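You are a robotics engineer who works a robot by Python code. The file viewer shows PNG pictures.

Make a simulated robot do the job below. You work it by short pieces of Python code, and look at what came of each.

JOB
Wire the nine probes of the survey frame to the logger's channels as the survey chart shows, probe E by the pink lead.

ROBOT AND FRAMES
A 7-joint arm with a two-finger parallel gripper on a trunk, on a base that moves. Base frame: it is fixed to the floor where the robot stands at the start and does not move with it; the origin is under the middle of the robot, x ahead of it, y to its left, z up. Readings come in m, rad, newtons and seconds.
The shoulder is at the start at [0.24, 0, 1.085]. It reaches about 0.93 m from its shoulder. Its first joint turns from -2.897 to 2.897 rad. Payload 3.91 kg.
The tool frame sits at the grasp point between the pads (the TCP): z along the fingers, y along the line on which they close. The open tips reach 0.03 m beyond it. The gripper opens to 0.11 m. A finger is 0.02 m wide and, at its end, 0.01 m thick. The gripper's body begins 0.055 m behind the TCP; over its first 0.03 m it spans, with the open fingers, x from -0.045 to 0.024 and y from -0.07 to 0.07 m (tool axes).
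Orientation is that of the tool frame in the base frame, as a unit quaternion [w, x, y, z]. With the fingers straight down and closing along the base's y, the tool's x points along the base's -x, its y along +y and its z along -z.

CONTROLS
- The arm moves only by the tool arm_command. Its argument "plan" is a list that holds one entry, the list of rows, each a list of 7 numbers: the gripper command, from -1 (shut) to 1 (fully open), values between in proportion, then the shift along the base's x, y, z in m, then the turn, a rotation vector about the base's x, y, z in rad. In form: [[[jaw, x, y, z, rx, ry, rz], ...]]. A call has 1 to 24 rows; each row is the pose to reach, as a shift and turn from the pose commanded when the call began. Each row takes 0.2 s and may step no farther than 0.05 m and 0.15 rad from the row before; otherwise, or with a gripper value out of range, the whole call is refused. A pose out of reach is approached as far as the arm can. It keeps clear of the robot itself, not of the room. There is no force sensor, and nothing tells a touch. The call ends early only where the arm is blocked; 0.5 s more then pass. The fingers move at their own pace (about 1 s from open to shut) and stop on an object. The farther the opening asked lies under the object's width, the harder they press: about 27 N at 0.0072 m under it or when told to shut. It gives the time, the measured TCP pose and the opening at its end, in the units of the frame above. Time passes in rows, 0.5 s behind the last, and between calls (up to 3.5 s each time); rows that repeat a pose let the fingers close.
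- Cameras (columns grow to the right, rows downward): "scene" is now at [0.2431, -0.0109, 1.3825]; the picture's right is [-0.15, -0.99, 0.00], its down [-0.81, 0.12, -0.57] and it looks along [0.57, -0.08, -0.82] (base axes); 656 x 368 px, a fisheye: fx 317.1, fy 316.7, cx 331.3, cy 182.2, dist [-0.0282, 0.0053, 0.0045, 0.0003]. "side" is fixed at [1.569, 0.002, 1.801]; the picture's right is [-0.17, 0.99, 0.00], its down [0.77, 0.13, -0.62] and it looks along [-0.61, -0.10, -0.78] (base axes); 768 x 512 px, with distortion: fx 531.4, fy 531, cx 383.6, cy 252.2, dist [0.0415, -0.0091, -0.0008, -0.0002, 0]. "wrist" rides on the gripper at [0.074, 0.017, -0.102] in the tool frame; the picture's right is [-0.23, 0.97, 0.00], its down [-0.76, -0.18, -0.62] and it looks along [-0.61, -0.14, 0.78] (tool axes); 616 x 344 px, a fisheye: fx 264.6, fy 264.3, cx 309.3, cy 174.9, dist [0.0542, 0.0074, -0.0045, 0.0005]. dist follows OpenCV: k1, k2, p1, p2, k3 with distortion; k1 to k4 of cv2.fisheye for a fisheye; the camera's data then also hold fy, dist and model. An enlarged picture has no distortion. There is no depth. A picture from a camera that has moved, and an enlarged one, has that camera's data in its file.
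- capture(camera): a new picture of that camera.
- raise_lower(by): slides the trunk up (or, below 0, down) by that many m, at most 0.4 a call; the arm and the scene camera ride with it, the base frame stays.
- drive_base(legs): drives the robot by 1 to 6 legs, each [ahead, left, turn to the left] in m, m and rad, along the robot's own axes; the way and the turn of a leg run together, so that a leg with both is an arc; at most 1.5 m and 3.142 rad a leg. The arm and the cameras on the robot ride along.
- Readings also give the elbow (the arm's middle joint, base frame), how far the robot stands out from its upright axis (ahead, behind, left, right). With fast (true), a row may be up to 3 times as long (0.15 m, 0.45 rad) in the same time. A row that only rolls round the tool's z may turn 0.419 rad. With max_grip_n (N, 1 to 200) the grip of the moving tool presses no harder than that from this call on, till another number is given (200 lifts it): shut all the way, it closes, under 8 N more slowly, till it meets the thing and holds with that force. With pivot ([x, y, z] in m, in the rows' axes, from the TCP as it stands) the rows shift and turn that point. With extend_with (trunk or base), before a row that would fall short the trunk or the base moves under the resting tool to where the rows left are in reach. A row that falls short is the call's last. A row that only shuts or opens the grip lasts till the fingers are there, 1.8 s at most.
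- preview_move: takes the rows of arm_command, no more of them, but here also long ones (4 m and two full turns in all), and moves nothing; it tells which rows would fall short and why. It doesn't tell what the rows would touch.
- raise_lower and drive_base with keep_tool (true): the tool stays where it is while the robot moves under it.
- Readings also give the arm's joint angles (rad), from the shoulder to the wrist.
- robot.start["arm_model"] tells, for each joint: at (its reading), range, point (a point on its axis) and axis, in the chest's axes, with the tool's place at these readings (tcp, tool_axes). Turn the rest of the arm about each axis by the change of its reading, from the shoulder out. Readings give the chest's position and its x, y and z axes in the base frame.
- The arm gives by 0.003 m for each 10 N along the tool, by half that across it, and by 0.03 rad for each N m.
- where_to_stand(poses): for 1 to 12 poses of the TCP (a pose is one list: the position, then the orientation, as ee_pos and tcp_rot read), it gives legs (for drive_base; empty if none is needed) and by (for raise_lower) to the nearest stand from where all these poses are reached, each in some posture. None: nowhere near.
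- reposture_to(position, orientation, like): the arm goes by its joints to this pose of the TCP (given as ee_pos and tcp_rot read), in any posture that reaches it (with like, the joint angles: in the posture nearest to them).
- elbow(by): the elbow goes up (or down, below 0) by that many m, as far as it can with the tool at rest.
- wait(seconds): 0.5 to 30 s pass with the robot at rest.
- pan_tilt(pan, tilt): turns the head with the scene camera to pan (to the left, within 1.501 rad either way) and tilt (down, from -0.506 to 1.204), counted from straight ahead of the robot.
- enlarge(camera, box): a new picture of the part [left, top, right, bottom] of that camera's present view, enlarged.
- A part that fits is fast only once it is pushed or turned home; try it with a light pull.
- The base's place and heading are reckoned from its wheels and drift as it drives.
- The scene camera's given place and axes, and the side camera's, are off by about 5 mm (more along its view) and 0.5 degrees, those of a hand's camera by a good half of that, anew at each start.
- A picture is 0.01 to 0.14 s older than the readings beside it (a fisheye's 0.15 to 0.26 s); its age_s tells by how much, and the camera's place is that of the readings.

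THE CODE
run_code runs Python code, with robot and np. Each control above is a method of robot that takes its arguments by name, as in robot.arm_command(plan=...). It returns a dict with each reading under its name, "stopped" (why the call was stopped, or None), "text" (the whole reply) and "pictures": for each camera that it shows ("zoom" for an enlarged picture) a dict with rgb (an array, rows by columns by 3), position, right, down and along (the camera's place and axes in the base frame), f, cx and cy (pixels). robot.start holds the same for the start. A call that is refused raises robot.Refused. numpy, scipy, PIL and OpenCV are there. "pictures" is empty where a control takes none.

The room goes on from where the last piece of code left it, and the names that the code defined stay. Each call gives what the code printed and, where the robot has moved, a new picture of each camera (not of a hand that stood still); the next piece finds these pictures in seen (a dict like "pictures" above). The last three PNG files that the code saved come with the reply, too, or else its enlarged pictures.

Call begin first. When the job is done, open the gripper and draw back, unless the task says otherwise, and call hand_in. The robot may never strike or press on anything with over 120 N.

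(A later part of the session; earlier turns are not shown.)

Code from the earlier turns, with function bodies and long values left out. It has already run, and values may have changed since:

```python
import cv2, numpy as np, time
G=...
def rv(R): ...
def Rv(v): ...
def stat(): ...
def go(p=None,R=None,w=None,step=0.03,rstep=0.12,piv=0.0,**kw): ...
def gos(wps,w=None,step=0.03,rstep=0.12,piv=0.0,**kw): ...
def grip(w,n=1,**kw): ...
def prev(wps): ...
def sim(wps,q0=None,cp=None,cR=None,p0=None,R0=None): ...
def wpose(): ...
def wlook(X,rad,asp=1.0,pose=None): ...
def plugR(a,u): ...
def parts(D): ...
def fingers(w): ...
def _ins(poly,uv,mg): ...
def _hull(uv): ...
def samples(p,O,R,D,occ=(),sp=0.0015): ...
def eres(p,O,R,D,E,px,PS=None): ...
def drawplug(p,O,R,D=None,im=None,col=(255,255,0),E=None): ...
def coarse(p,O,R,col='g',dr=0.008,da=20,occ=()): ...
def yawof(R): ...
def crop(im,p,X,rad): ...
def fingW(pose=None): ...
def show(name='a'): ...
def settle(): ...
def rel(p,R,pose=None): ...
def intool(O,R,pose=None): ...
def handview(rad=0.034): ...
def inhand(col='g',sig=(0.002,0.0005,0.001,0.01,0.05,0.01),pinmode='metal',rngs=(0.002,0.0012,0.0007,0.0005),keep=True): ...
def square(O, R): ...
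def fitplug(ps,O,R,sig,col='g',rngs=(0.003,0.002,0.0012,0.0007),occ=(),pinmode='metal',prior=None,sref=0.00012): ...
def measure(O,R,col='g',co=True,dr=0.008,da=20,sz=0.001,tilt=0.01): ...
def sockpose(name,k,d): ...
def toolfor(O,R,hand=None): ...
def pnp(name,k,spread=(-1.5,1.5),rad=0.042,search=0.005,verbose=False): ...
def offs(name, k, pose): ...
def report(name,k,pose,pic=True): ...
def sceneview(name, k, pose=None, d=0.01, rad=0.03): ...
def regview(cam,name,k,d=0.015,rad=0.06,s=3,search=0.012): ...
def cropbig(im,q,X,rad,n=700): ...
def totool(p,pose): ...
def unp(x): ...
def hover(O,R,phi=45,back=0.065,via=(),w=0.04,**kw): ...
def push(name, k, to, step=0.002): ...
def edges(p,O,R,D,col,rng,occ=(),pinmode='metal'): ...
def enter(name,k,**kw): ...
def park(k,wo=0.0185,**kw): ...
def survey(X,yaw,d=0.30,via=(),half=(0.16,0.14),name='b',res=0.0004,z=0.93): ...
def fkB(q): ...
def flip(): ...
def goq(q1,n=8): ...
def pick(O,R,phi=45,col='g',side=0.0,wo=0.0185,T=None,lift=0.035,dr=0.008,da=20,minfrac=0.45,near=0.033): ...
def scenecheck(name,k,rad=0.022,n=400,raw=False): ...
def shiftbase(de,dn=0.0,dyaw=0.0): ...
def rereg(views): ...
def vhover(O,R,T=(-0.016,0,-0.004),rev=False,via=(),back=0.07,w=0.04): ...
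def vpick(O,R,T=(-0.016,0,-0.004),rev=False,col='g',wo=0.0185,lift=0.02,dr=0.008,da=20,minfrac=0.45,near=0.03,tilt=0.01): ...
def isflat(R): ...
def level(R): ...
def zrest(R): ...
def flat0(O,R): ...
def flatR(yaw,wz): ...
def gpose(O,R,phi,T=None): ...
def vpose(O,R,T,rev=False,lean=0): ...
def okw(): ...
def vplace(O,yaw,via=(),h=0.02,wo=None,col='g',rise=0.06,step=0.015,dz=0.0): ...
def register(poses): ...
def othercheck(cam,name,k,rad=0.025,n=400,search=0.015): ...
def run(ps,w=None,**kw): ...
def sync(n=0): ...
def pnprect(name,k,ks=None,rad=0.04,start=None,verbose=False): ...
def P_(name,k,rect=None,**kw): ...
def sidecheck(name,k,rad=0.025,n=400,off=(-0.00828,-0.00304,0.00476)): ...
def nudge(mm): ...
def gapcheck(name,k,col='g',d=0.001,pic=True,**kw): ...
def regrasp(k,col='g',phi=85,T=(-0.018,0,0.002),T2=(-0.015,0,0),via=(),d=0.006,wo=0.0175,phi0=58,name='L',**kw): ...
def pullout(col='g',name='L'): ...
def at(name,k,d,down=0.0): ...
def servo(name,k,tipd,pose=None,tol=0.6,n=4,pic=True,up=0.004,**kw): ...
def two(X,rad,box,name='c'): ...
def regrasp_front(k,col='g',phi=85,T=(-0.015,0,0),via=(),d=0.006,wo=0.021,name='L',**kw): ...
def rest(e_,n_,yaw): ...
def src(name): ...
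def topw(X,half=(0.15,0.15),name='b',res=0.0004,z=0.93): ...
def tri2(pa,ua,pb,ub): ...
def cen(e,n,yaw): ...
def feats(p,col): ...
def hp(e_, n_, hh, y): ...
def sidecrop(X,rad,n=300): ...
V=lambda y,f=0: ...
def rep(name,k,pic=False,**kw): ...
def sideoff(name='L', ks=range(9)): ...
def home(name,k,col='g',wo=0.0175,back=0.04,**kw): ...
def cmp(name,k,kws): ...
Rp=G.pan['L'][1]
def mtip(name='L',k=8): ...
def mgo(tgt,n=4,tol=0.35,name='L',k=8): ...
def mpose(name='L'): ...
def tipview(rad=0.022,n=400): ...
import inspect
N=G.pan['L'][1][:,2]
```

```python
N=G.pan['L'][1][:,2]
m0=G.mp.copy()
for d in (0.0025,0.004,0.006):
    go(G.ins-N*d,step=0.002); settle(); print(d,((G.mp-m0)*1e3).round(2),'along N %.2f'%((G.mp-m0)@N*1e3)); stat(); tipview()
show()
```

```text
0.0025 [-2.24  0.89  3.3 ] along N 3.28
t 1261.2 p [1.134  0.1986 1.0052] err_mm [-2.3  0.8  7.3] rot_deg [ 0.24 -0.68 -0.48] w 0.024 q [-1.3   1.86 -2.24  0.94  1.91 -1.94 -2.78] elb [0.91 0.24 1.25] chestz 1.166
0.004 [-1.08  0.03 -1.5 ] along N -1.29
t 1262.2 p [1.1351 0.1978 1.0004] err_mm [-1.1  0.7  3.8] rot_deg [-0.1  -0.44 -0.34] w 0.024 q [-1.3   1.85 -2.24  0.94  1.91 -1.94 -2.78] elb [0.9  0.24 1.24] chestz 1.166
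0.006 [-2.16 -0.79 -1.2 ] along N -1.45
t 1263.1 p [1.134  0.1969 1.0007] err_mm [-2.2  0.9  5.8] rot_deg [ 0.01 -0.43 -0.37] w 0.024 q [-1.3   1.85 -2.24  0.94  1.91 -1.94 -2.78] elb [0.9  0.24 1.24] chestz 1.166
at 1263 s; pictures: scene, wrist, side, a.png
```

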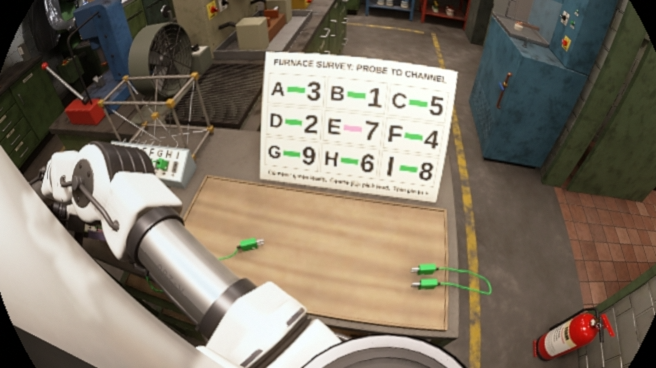

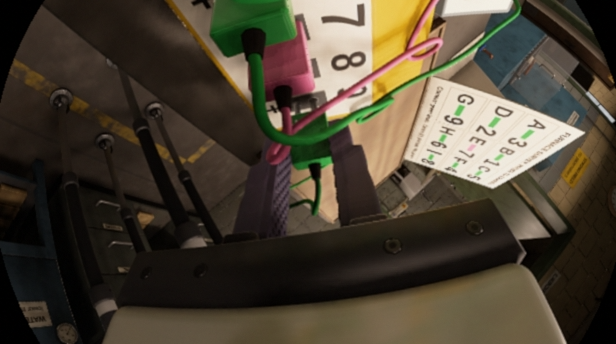

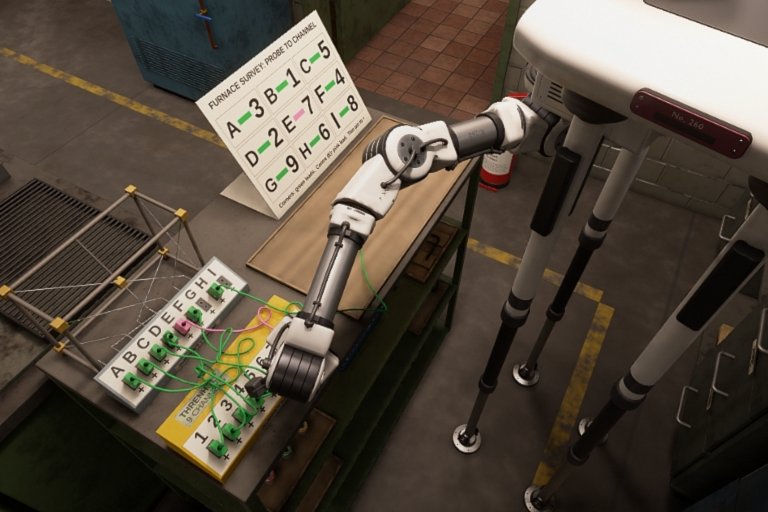

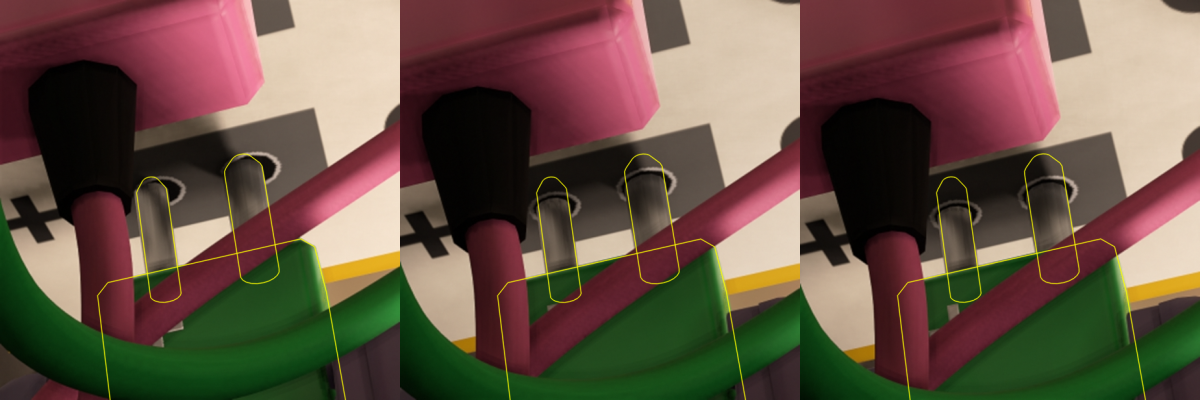

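```python
for d in (0.008,0.0100,0.0112):
    go(G.ins-N*d,step=0.002); settle(); print(d,((G.mp-m0)*1e3).round(2),'along N %.2f'%((G.mp-m0)@N*1e3)); stat(); tipview()
show()
```

```text
0.008 [-2.06 -2.24 -3.3 ] along N -3.99
t 1264.1 p [1.1341 0.1955 0.9986] err_mm [-2.   0.4  5.5] rot_deg [ 0.14 -0.69 -0.44] w 0.024 q [-1.29  1.85 -2.24  0.94  1.9  -1.94 -2.78] elb [0.9  0.24 1.24] chestz 1.166
0.01 [-0.8  -3.06 -4.5 ] along N -5.43
t 1265.1 p [1.1354 0.1947 0.9974] err_mm [-0.8  0.6  6. ] rot_deg [ 0.09 -0.45 -0.51] w 0.024 q [-1.3   1.84 -2.24  0.93  1.9  -1.94 -2.79] elb [0.9  0.24 1.24] chestz 1.166
0.0112 [-1.32 -1.33 -4.  ] along N -4.14
t 1266.0 p [1.1349 0.1964 0.9979] err_mm [-1.3  2.9  7.5] rot_deg [ 0.03 -0.22 -0.58] w 0.024 q [-1.3   1.84 -2.24  0.93  1.9  -1.94 -2.79] elb [0.91 0.24 1.24] chestz 1.166
at 1266 s; pictures: scene, wrist, side, a.png
```

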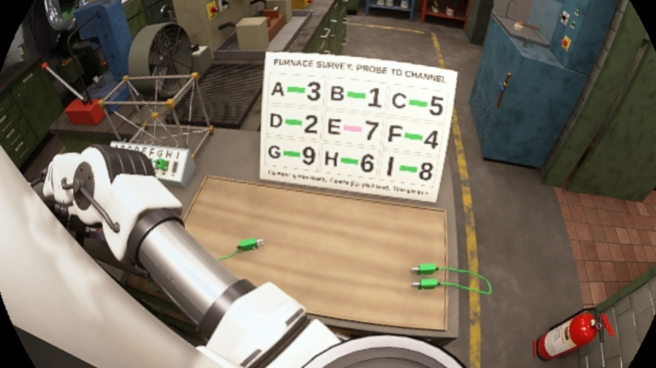

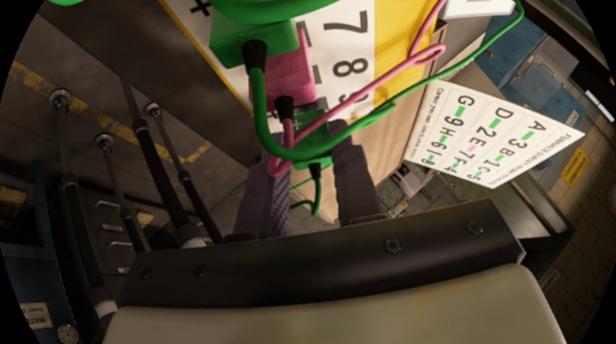

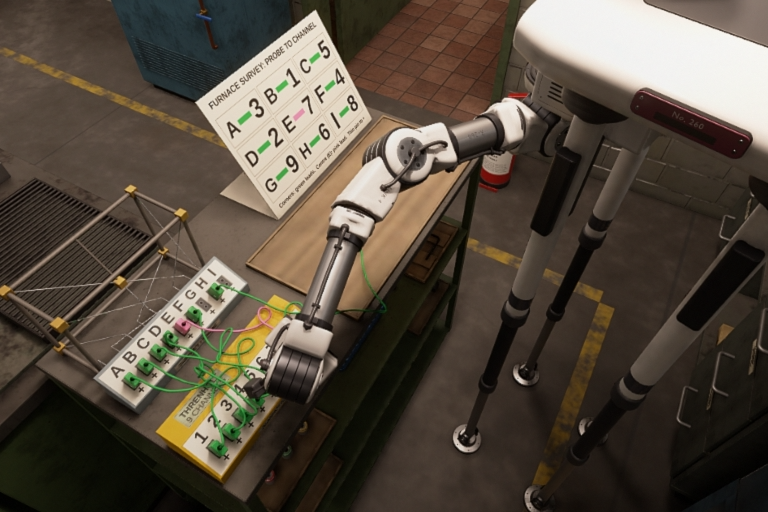

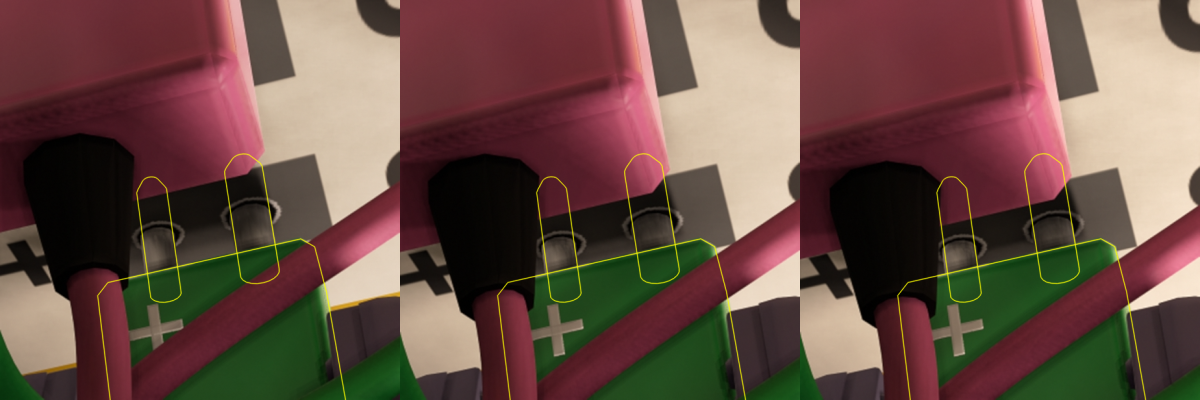

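```python
go(G.ins-N*0.0100); grip(0.033,2); settle(); tipview()
go(G.p-G.R[:,2]*0.02,step=0.008); settle(); G.ims.append(cv2.resize(wlook(sockpose('L',8,0.02)[0],0.05)['rgb'],(400,400)))
go(G.p-G.R[:,2]*0.025,step=0.012); settle(); G.ims.append(cv2.resize(wlook(sockpose('L',8,0.02)[0],0.05)['rgb'],(400,400))); stat()
show()
```

```text
t 1270.9 p [1.16   0.2118 1.0285] err_mm [-1.7 -0.4  4.8] rot_deg [ 0.48 -0.28 -0.41] w 0.0328 q [-1.4   1.83 -2.26  0.75  1.9  -2.01 -2.87] elb [0.92 0.27 1.24] chestz 1.169
at 1271 s; pictures: scene, wrist, side, a.png
```

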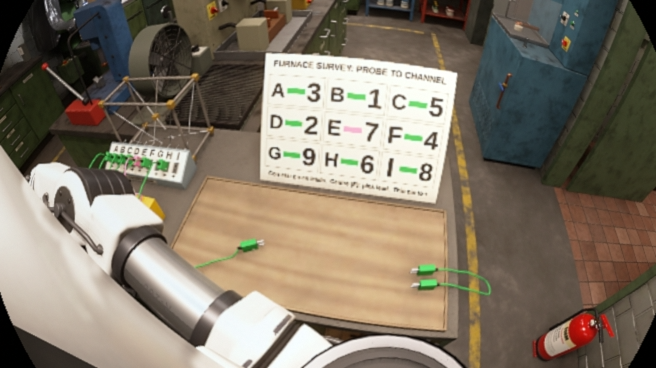

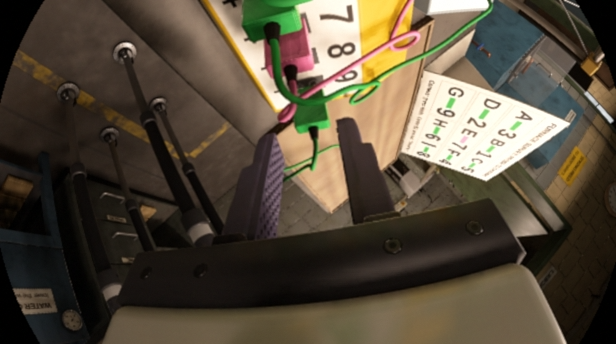

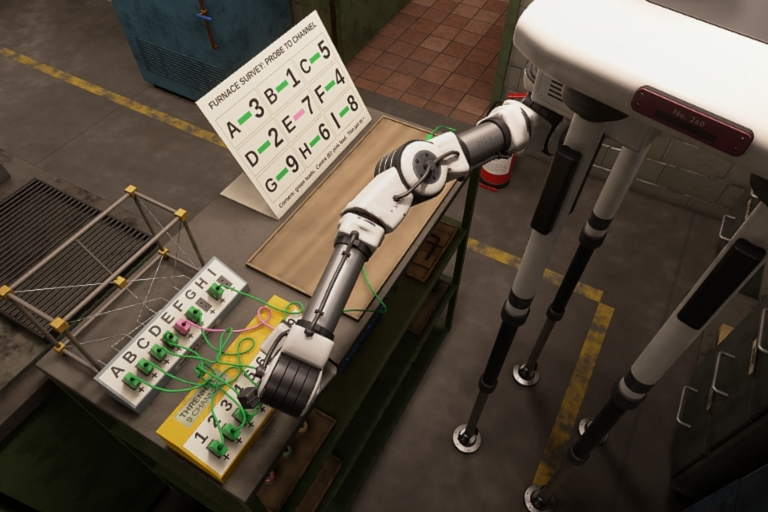

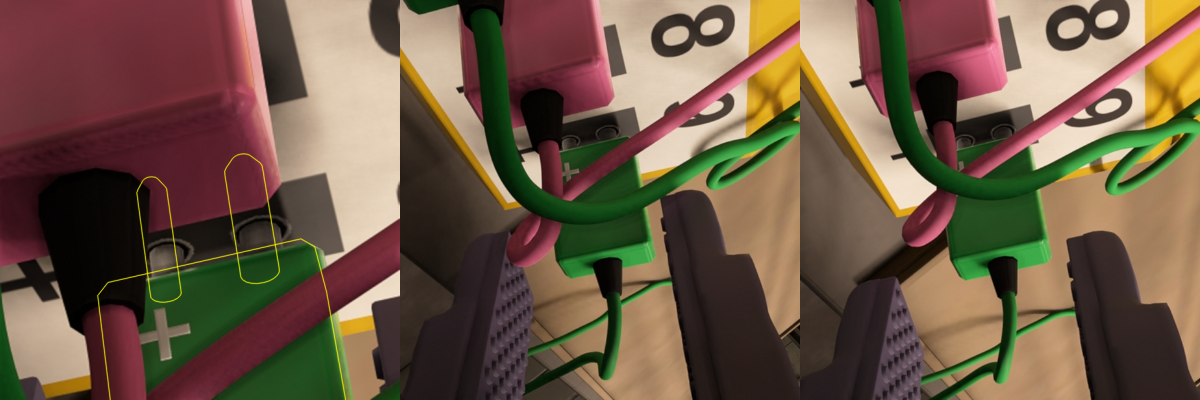

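```python
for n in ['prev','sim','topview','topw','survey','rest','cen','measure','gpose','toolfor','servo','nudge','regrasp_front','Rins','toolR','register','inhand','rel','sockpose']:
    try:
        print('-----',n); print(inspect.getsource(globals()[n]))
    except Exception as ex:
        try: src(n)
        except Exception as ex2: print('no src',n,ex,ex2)
print(G.R)
wps=[(G.p+[-0.005,0.02,0.06],G.R),([1.08,0.20,1.13],V(300,10)),([0.98,0.16,1.13],V(270,0))]
print(prev(wps))
```

```text
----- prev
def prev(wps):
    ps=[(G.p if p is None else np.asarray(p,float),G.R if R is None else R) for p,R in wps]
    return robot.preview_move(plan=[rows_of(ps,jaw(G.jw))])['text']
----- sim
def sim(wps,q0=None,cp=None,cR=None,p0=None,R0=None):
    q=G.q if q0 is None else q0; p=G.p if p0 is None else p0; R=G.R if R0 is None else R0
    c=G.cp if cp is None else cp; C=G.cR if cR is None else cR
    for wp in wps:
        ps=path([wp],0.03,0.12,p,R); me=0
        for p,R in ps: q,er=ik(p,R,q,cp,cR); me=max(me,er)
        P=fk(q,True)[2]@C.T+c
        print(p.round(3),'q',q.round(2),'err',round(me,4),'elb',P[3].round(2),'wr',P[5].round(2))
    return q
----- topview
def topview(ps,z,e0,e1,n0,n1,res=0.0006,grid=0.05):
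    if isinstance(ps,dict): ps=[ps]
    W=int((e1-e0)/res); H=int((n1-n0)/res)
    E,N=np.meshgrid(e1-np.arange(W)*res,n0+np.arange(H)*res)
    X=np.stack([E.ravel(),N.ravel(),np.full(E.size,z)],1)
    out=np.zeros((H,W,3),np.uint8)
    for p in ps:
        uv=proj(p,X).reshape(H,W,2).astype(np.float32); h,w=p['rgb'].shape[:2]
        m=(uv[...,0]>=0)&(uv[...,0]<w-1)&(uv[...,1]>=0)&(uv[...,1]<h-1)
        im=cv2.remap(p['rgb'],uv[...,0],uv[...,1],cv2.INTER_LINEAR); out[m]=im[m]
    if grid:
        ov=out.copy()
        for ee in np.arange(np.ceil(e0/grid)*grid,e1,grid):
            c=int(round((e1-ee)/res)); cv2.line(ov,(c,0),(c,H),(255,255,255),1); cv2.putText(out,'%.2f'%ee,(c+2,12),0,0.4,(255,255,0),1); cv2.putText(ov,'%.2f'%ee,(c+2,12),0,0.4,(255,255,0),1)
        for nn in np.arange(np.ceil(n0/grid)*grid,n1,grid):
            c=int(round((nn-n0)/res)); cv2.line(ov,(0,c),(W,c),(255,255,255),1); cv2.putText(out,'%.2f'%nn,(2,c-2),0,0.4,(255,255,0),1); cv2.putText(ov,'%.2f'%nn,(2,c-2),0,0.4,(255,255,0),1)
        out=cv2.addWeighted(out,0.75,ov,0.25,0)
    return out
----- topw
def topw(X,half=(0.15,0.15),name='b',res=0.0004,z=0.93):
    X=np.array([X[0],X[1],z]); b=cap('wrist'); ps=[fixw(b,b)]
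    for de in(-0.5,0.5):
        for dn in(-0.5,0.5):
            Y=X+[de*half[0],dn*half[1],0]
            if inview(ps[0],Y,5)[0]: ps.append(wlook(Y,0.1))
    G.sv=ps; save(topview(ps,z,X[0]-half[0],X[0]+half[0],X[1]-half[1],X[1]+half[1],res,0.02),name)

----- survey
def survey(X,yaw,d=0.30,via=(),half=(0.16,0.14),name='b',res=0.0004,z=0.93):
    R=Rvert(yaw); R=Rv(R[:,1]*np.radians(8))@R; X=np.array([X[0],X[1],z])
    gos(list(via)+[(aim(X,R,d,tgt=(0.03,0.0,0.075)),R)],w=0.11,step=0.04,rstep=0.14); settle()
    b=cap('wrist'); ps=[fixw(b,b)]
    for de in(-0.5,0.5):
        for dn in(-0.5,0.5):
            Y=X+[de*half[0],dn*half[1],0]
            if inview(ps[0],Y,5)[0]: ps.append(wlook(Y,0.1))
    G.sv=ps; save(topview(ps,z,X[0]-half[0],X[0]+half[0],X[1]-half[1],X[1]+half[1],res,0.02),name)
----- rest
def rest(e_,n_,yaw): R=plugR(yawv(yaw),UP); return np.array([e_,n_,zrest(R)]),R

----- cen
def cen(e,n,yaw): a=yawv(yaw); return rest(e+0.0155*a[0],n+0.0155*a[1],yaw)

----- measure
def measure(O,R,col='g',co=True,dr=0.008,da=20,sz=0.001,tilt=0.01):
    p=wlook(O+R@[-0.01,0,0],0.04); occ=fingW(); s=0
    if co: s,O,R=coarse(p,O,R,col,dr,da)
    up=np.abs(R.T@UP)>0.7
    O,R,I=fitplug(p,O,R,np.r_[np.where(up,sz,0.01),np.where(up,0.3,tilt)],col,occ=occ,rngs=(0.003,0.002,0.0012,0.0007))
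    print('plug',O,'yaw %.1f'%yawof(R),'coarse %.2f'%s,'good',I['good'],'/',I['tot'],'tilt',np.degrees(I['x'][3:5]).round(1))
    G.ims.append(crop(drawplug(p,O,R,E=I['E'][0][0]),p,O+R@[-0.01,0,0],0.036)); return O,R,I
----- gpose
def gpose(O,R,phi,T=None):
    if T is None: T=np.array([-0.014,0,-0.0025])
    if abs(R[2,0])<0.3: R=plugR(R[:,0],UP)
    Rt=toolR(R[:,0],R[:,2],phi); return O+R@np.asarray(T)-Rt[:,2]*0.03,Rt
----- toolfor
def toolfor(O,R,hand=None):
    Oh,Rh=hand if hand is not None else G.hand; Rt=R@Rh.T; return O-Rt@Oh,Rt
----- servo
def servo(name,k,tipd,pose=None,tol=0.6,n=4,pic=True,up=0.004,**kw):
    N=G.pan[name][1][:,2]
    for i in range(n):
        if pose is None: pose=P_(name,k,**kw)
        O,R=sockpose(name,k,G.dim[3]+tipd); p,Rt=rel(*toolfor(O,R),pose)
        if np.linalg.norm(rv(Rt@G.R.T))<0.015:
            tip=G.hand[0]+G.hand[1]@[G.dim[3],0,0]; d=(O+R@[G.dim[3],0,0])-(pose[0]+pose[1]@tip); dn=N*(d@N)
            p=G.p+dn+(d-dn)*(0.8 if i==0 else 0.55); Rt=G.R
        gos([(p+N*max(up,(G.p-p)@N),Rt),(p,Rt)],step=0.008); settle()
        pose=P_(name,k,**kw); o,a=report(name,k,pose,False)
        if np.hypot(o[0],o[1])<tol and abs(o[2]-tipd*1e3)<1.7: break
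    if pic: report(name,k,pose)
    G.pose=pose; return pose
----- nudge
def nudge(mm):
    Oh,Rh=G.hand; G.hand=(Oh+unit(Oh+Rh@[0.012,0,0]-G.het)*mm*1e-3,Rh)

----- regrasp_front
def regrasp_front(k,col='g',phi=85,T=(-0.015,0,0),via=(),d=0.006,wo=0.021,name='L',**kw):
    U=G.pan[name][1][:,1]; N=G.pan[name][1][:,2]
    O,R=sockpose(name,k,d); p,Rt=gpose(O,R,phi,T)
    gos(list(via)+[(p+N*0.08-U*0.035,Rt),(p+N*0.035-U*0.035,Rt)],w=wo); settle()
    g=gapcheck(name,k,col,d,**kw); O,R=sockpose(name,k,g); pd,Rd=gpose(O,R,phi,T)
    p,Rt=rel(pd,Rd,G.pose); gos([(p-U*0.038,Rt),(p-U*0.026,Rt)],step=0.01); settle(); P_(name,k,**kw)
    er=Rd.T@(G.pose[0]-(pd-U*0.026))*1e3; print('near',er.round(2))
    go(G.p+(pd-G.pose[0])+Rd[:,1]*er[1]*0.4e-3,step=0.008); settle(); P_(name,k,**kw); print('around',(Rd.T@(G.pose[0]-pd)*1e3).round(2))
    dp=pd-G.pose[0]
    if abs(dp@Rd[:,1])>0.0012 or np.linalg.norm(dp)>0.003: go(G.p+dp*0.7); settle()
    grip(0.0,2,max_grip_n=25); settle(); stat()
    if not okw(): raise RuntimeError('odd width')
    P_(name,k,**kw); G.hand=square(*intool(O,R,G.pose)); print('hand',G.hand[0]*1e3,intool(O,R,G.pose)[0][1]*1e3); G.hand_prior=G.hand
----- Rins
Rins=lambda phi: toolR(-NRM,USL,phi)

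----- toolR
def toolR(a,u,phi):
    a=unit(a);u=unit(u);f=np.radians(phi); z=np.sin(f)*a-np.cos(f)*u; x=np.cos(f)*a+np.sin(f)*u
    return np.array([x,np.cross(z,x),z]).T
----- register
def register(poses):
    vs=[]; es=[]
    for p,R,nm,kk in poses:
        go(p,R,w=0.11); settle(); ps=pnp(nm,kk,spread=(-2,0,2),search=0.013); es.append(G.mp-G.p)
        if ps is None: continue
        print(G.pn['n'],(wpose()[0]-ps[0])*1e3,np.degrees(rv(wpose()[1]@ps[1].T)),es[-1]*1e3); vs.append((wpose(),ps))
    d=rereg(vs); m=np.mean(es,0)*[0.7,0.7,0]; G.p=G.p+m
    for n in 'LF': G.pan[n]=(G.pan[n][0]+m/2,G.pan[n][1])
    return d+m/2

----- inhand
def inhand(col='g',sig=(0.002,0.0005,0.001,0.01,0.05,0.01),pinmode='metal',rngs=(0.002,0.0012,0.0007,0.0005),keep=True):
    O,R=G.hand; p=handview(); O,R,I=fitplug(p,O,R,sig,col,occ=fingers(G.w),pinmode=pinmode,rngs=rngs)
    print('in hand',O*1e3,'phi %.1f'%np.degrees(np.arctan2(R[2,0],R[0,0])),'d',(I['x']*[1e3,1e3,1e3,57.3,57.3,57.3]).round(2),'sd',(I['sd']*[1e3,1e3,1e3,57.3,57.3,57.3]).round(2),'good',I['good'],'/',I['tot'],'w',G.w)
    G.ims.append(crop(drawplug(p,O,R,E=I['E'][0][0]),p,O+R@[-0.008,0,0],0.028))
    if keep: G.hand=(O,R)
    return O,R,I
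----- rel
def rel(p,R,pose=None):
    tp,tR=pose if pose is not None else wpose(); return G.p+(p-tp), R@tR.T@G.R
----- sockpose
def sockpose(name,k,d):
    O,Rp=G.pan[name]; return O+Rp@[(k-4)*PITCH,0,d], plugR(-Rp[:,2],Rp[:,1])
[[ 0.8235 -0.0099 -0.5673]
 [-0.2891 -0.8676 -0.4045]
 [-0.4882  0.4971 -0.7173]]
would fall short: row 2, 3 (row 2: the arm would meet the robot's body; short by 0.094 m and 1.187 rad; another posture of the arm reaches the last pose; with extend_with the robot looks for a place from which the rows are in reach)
at 1271 s; pictures: scene, wrist, side
```

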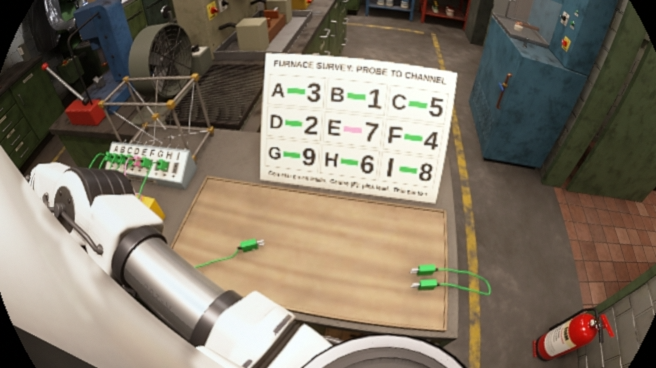

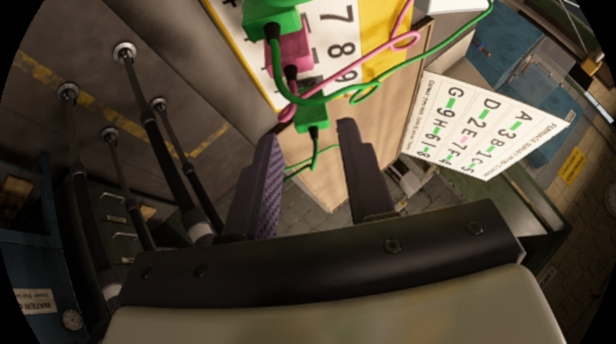

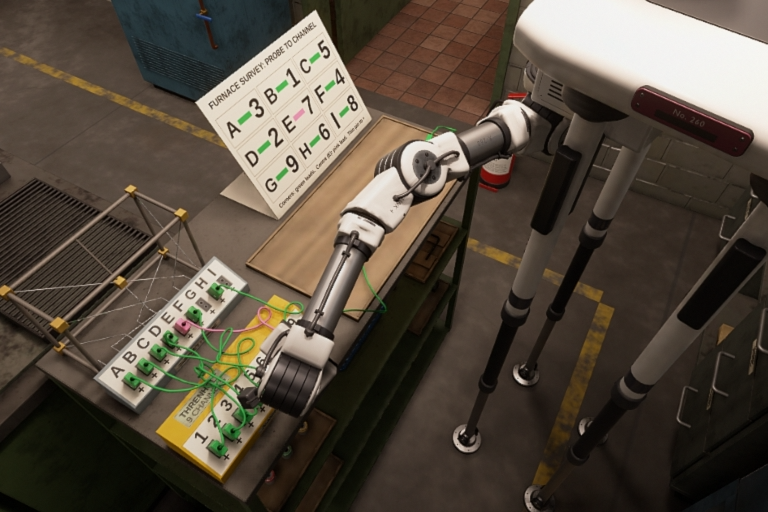

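```python
print(V(300,10).round(2))
sim(wps)
for w in ([(G.p+[-0.005,0.01,0.05],G.R)],
          [(G.p+[-0.005,0.01,0.05],G.R),([1.15,0.20,1.11],V(330,-10))],
          [(G.p+[-0.005,0.01,0.05],G.R),([1.15,0.20,1.11],V(330,-10)),([1.12,0.18,1.12],V(300,0)),([1.08,0.16,1.12],V(270,0))],
          [(G.p+[-0.005,0.01,0.05],G.R),([1.15,0.20,1.11],V(330,-10)),([1.12,0.18,1.12],V(300,0)),([1.08,0.16,1.12],V(270,0)),([0.98,0.14,1.12],V(270,0))]):
    print(prev(w))
sim(w)
```

```text
[[ 0.49 -0.87  0.09]
 [-0.85 -0.5  -0.15]
 [ 0.17  0.   -0.98]]
[1.157 0.232 1.084] q [-1.48  1.98 -2.48  0.78  2.13 -2.01 -2.91] err 0.0 elb [0.92 0.3  1.29] wr [1.27 0.32 1.23]
[1.08 0.2  1.13] q [-0.6   2.16 -1.67  1.7   1.98 -1.39 -1.69] err 0.0 elb [0.72 0.13 1.37] wr [1.06 0.23 1.33]
[0.98 0.16 1.13] q [-0.27  2.16 -1.57  1.85  2.15 -1.42 -1.33] err 0.0 elb [0.62 0.1  1.37] wr [0.98 0.16 1.34]
every row is in reach
every row is in reach
every row is in reach
every row is in reach
[1.157 0.222 1.074] q [-1.45  1.95 -2.43  0.78  2.08 -2.01 -2.91] err 0.0 elb [0.92 0.29 1.28] wr [1.27 0.31 1.22]
[1.15 0.2  1.11] q [-0.97  2.08 -1.99  1.12  2.31 -1.6  -2.52] err 0.0 elb [0.82 0.18 1.33] wr [1.18 0.18 1.31]
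[1.12 0.18 1.12] q [-0.76  2.16 -1.89  1.4   2.22 -1.41 -1.93] err 0.0 elb [0.76 0.15 1.36] wr [1.12 0.18 1.33]
[1.08 0.16 1.12] q [-0.61  2.16 -1.8   1.53  2.18 -1.41 -1.4 ] err 0.0 elb [0.72 0.13 1.36] wr [1.08 0.16 1.33]
[0.98 0.14 1.12] q [-0.27  2.16 -1.61  1.83  2.14 -1.39 -1.38] err 0.0 elb [0.62 0.1  1.37] wr [0.98 0.14 1.33]
at 1271 s; pictures: scene, wrist, side
```

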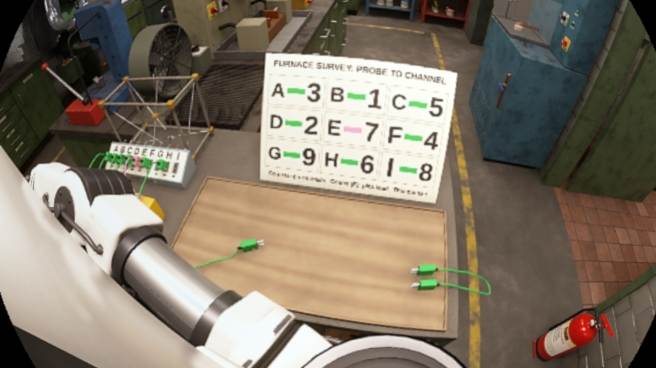

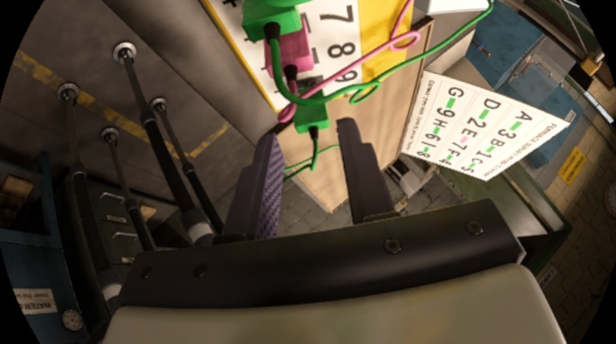

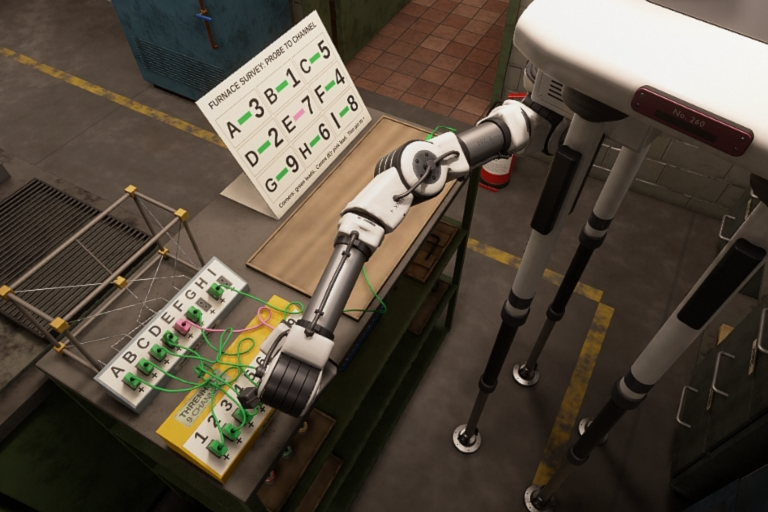

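```python
go(G.p+[-0.005,0.01,0.05]); 
gos([([1.15,0.20,1.11],V(330,-10)),([1.12,0.18,1.12],V(300,0)),([1.08,0.16,1.12],V(270,0))]); 
go([0.98,0.16,1.12],V(270,0),w=0.09); settle(); stat()
topw((0.98,0.12),half=(0.2,0.15))
```

```text
t 1277.3 p [0.9819 0.1607 1.1214] err_mm [1.9 0.7 1.4] rot_deg [-0.1  -0.35 -0.2 ] w 0.0898 q [-0.3   1.92 -1.4   1.86  1.95 -1.63 -1.21] elb [0.63 0.07 1.29] chestz 1.166
at 1277 s; pictures: scene, wrist, side, b.png
```

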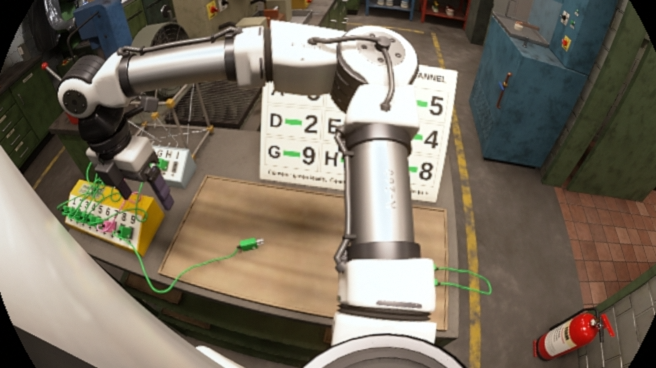

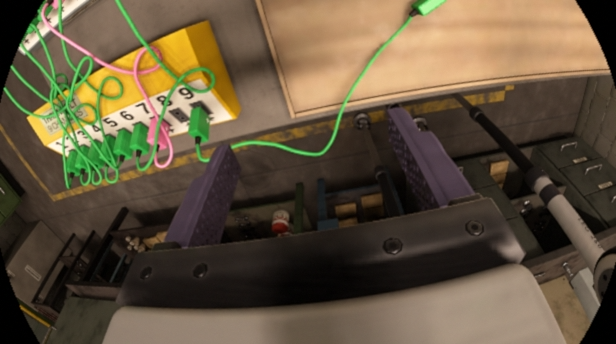

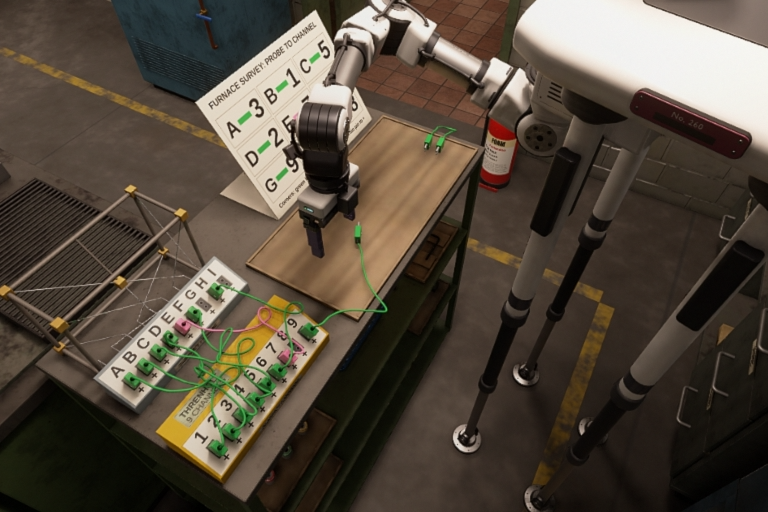

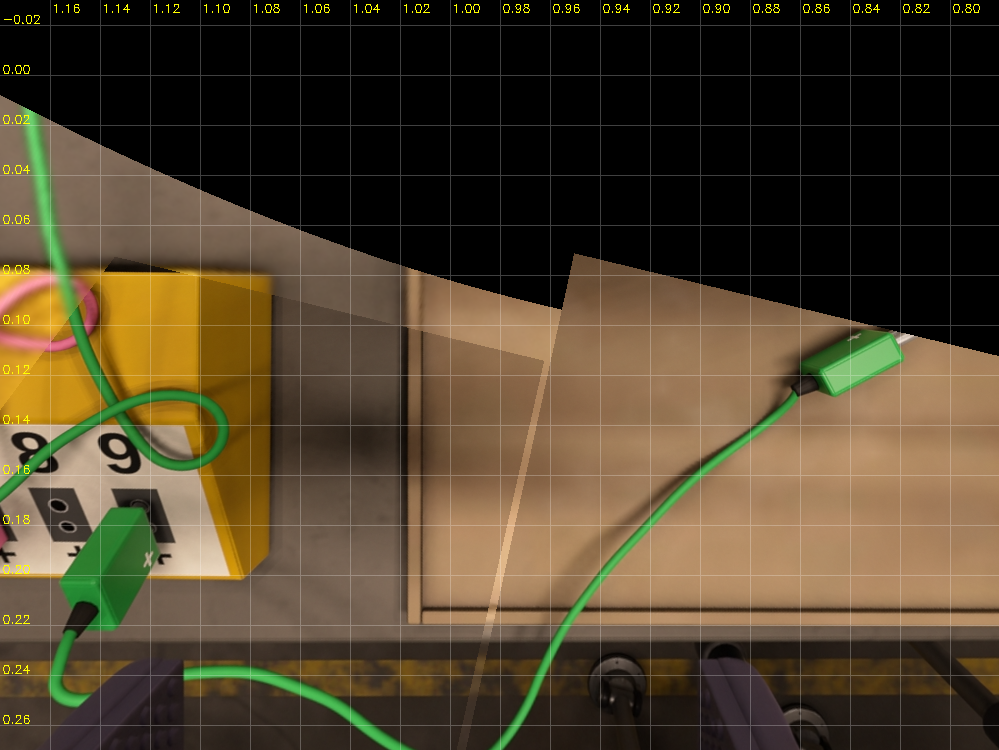

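```python
O,R=cen(0.841,0.112,205)
p,Rt=gpose(O,R,45); H=p-Rt[:,2]*0.065
w=[([0.96,0.16,1.10],V(235,20)),(H+[0,0,0.03],Rt),(H,Rt),(p,Rt)]
print(prev(w)); sim(w)
if prev(w).startswith('every'):
    hover(O,R,45,via=w[:1]); stat()
    O,R,I=measure(O,R,'g',dr=0.012,da=20,sz=0.0007); show()
```

```text
every row is in reach
[0.96 0.16 1.1 ] q [-0.4   2.06 -1.57  1.93  1.87 -1.71 -0.51] err 0.0 elb [0.66 0.09 1.34] wr [1.   0.22 1.29]
[0.901 0.14  1.021] q [-0.59  2.05 -1.97  1.86  1.95 -1.87 -0.03] err 0.0 elb [0.72 0.1  1.32] wr [1.03 0.2  1.17]
[0.901 0.14  0.991] q [-0.61  2.01 -2.02  1.86  1.91 -1.84 -0.01] err 0.0 elb [0.73 0.1  1.3 ] wr [1.03 0.2  1.14]
[0.859 0.12  0.945] q [-0.53  1.96 -2.09  1.94  1.81 -1.75  0.01] err 0.0 elb [0.7  0.08 1.29] wr [0.99 0.18 1.09]
t 1280.8 p [0.8996 0.1403 0.9948] err_mm [-1.   0.6  3.8] rot_deg [-0.56  0.01  0.05] w 0.0404 q [-0.57  1.94 -1.94  1.87  1.86 -1.92  0.03] elb [0.72 0.09 1.29] chestz 1.168
plug [0.8257 0.1088 0.9252] yaw -152.2 coarse 0.70 good 61 / 77 tilt [ 0.1 -0.2]
at 1281 s; pictures: scene, wrist, side, a.png
```

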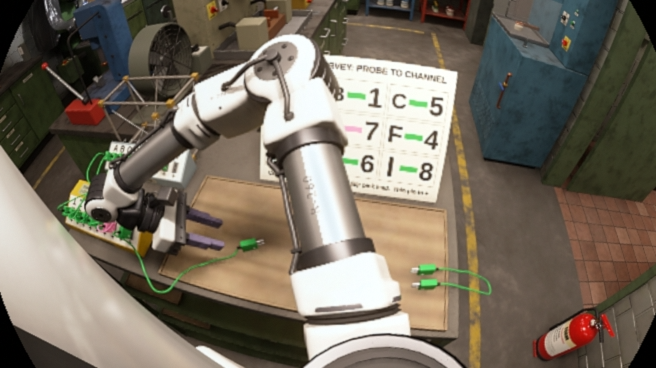

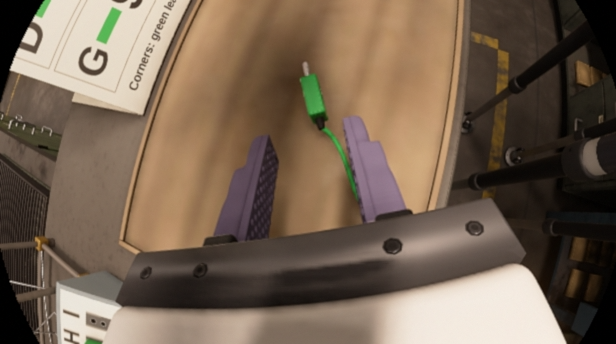

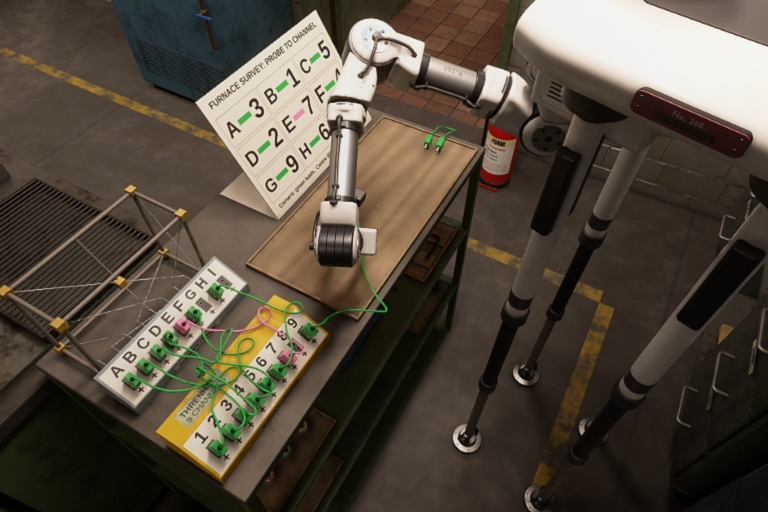

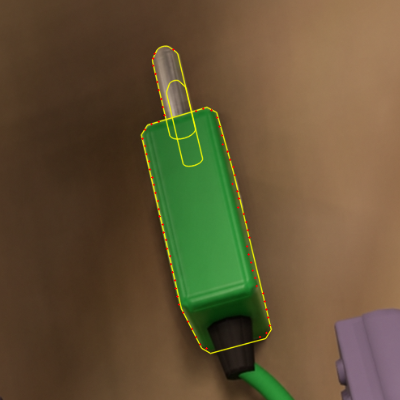

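```python
O,R=pick(O,R,45,'g'); stat(); show()
```

```text
plug [0.8255 0.1086 0.9246] yaw -152.4 coarse 0.81 good 59 / 77 tilt [-0.2 -0.3]
plug [0.8256 0.1095 0.924 ] yaw -152.4 coarse 0.68 good 51 / 60 tilt [-0.3 -0.1]
t 1285.3 p [0.855  0.1261 0.9482] err_mm [-3.5  0.2  5.4] rot_deg [-0.23 -0.07  0.06] w 0.0182 q [-0.49  1.89 -2.01  1.98  1.74 -1.84  0.02] elb [0.69 0.07 1.27] chestz 1.168
plug [0.8249 0.1088 0.9238] yaw -152.3 coarse 0.68 good 38 / 44 tilt [-0.1 -0.1]
before grip [10.2701 -0.5553 40.8994]
in hand [10.2209 -0.0448 41.2855] phi 44.1 d [ 0.24  0.02 -0.44 -0.04 -0.48  0.1 ] sd [0.21 0.1  0.5  0.24 0.61 0.19] good 30 / 32 w 0.0118
t 1287.8 p [0.8562 0.1269 0.982 ] err_mm [-2.3  1.   4.2] rot_deg [-0.68 -0.1   0.24] w 0.0118 q [-0.46  1.96 -1.95  2.    1.8  -1.87  0.  ] elb [0.69 0.08 1.29] chestz 1.166
at 1288 s; pictures: scene, wrist, side, a.png
```

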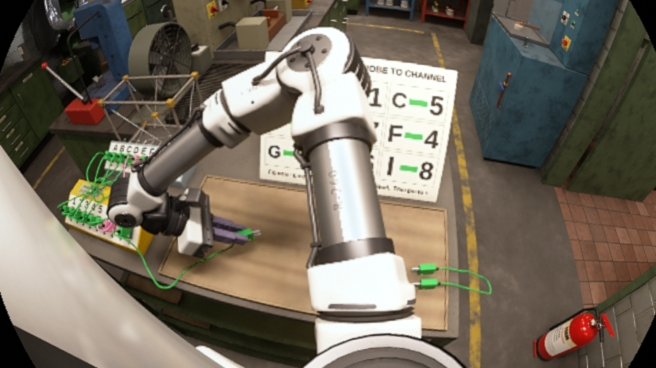

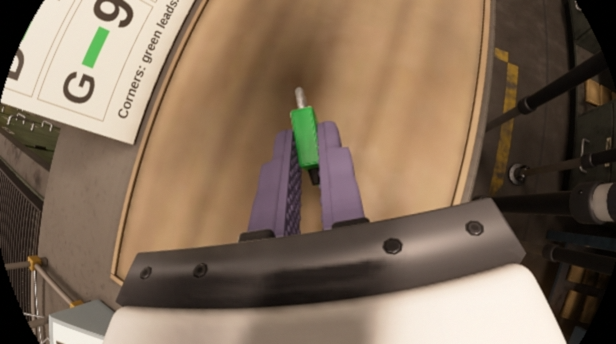

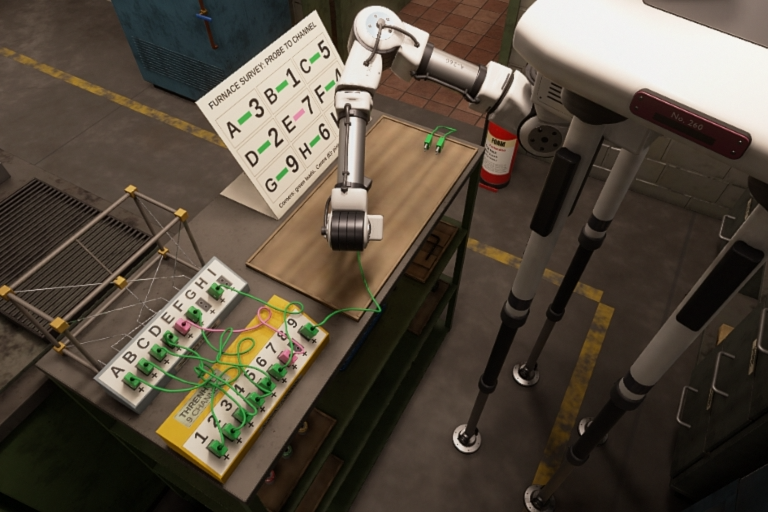

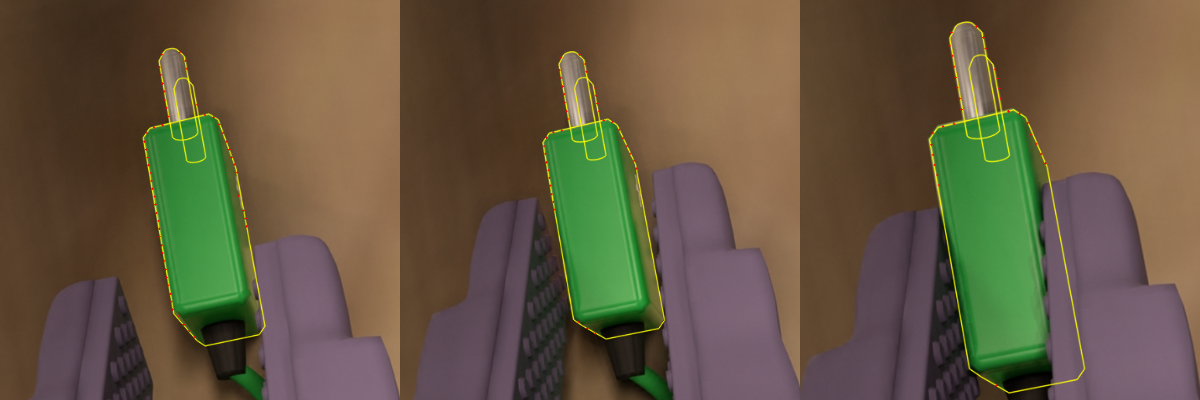

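```python
pA,RA=at('L',7,0.075,0.05); print(pA,RA[:,2])
w=[([0.90,0.16,1.05],G.R),([0.98,0.22,1.09],slerp(G.R,RA,0.5) if 'slerp' in globals() else Rv(rv(RA@G.R.T)*0.5)@G.R),([1.06,pA[1]+0.01,1.09],RA),([pA[0],pA[1]+0.01,1.085],RA),(pA,RA)]
print(prev(w)); sim(w)
if prev(w).startswith('every'):
    gos(w,step=0.025); settle(); stat()
    G.ims.append(cv2.resize(wlook(sockpose('L',7,0.02)[0],0.06)['rgb'],(500,500))); sidecrop(sockpose('L',7,0.02)[0],0.1,500); show()
```

```text
[1.1411 0.2496 1.0362] [ 0.0029  0.2745 -0.9616]
every row is in reach
[0.9  0.16 1.05] q [-0.57  2.06 -1.86  1.9   1.97 -1.95 -0.01] err 0.0 elb [0.71 0.1  1.32] wr [1.03 0.23 1.2 ]
[0.98 0.22 1.09] q [-0.53  1.92 -1.51  1.87  1.94 -1.82 -0.47] err 0.0 elb [0.71 0.08 1.29] wr [1.03 0.25 1.29]
[1.06 0.26 1.09] q [-0.59  1.66 -1.34  1.71  1.94 -1.65 -1.04] err 0.0 elb [0.73 0.07 1.21] wr [1.06 0.2  1.29]
[1.141 0.26  1.085] q [-0.8   1.68 -1.39  1.39  1.9  -1.66 -1.15] err 0.0 elb [0.8  0.11 1.21] wr [1.14 0.2  1.28]
[1.141 0.25  1.036] q [-0.78  1.61 -1.44  1.41  1.85 -1.6  -1.18] err 0.0 elb [0.79 0.1  1.18] wr [1.14 0.19 1.23]
t 1293.6 p [1.1385 0.2502 1.04  ] err_mm [-2.6  0.6  3.8] rot_deg [-0.16 -0.43 -0.41] w 0.0118 q [-0.77  1.65 -1.46  1.43  1.88 -1.58 -1.18] elb [0.79 0.1  1.19] chestz 1.162
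at 1294 s; pictures: scene, wrist, side, a.png
```

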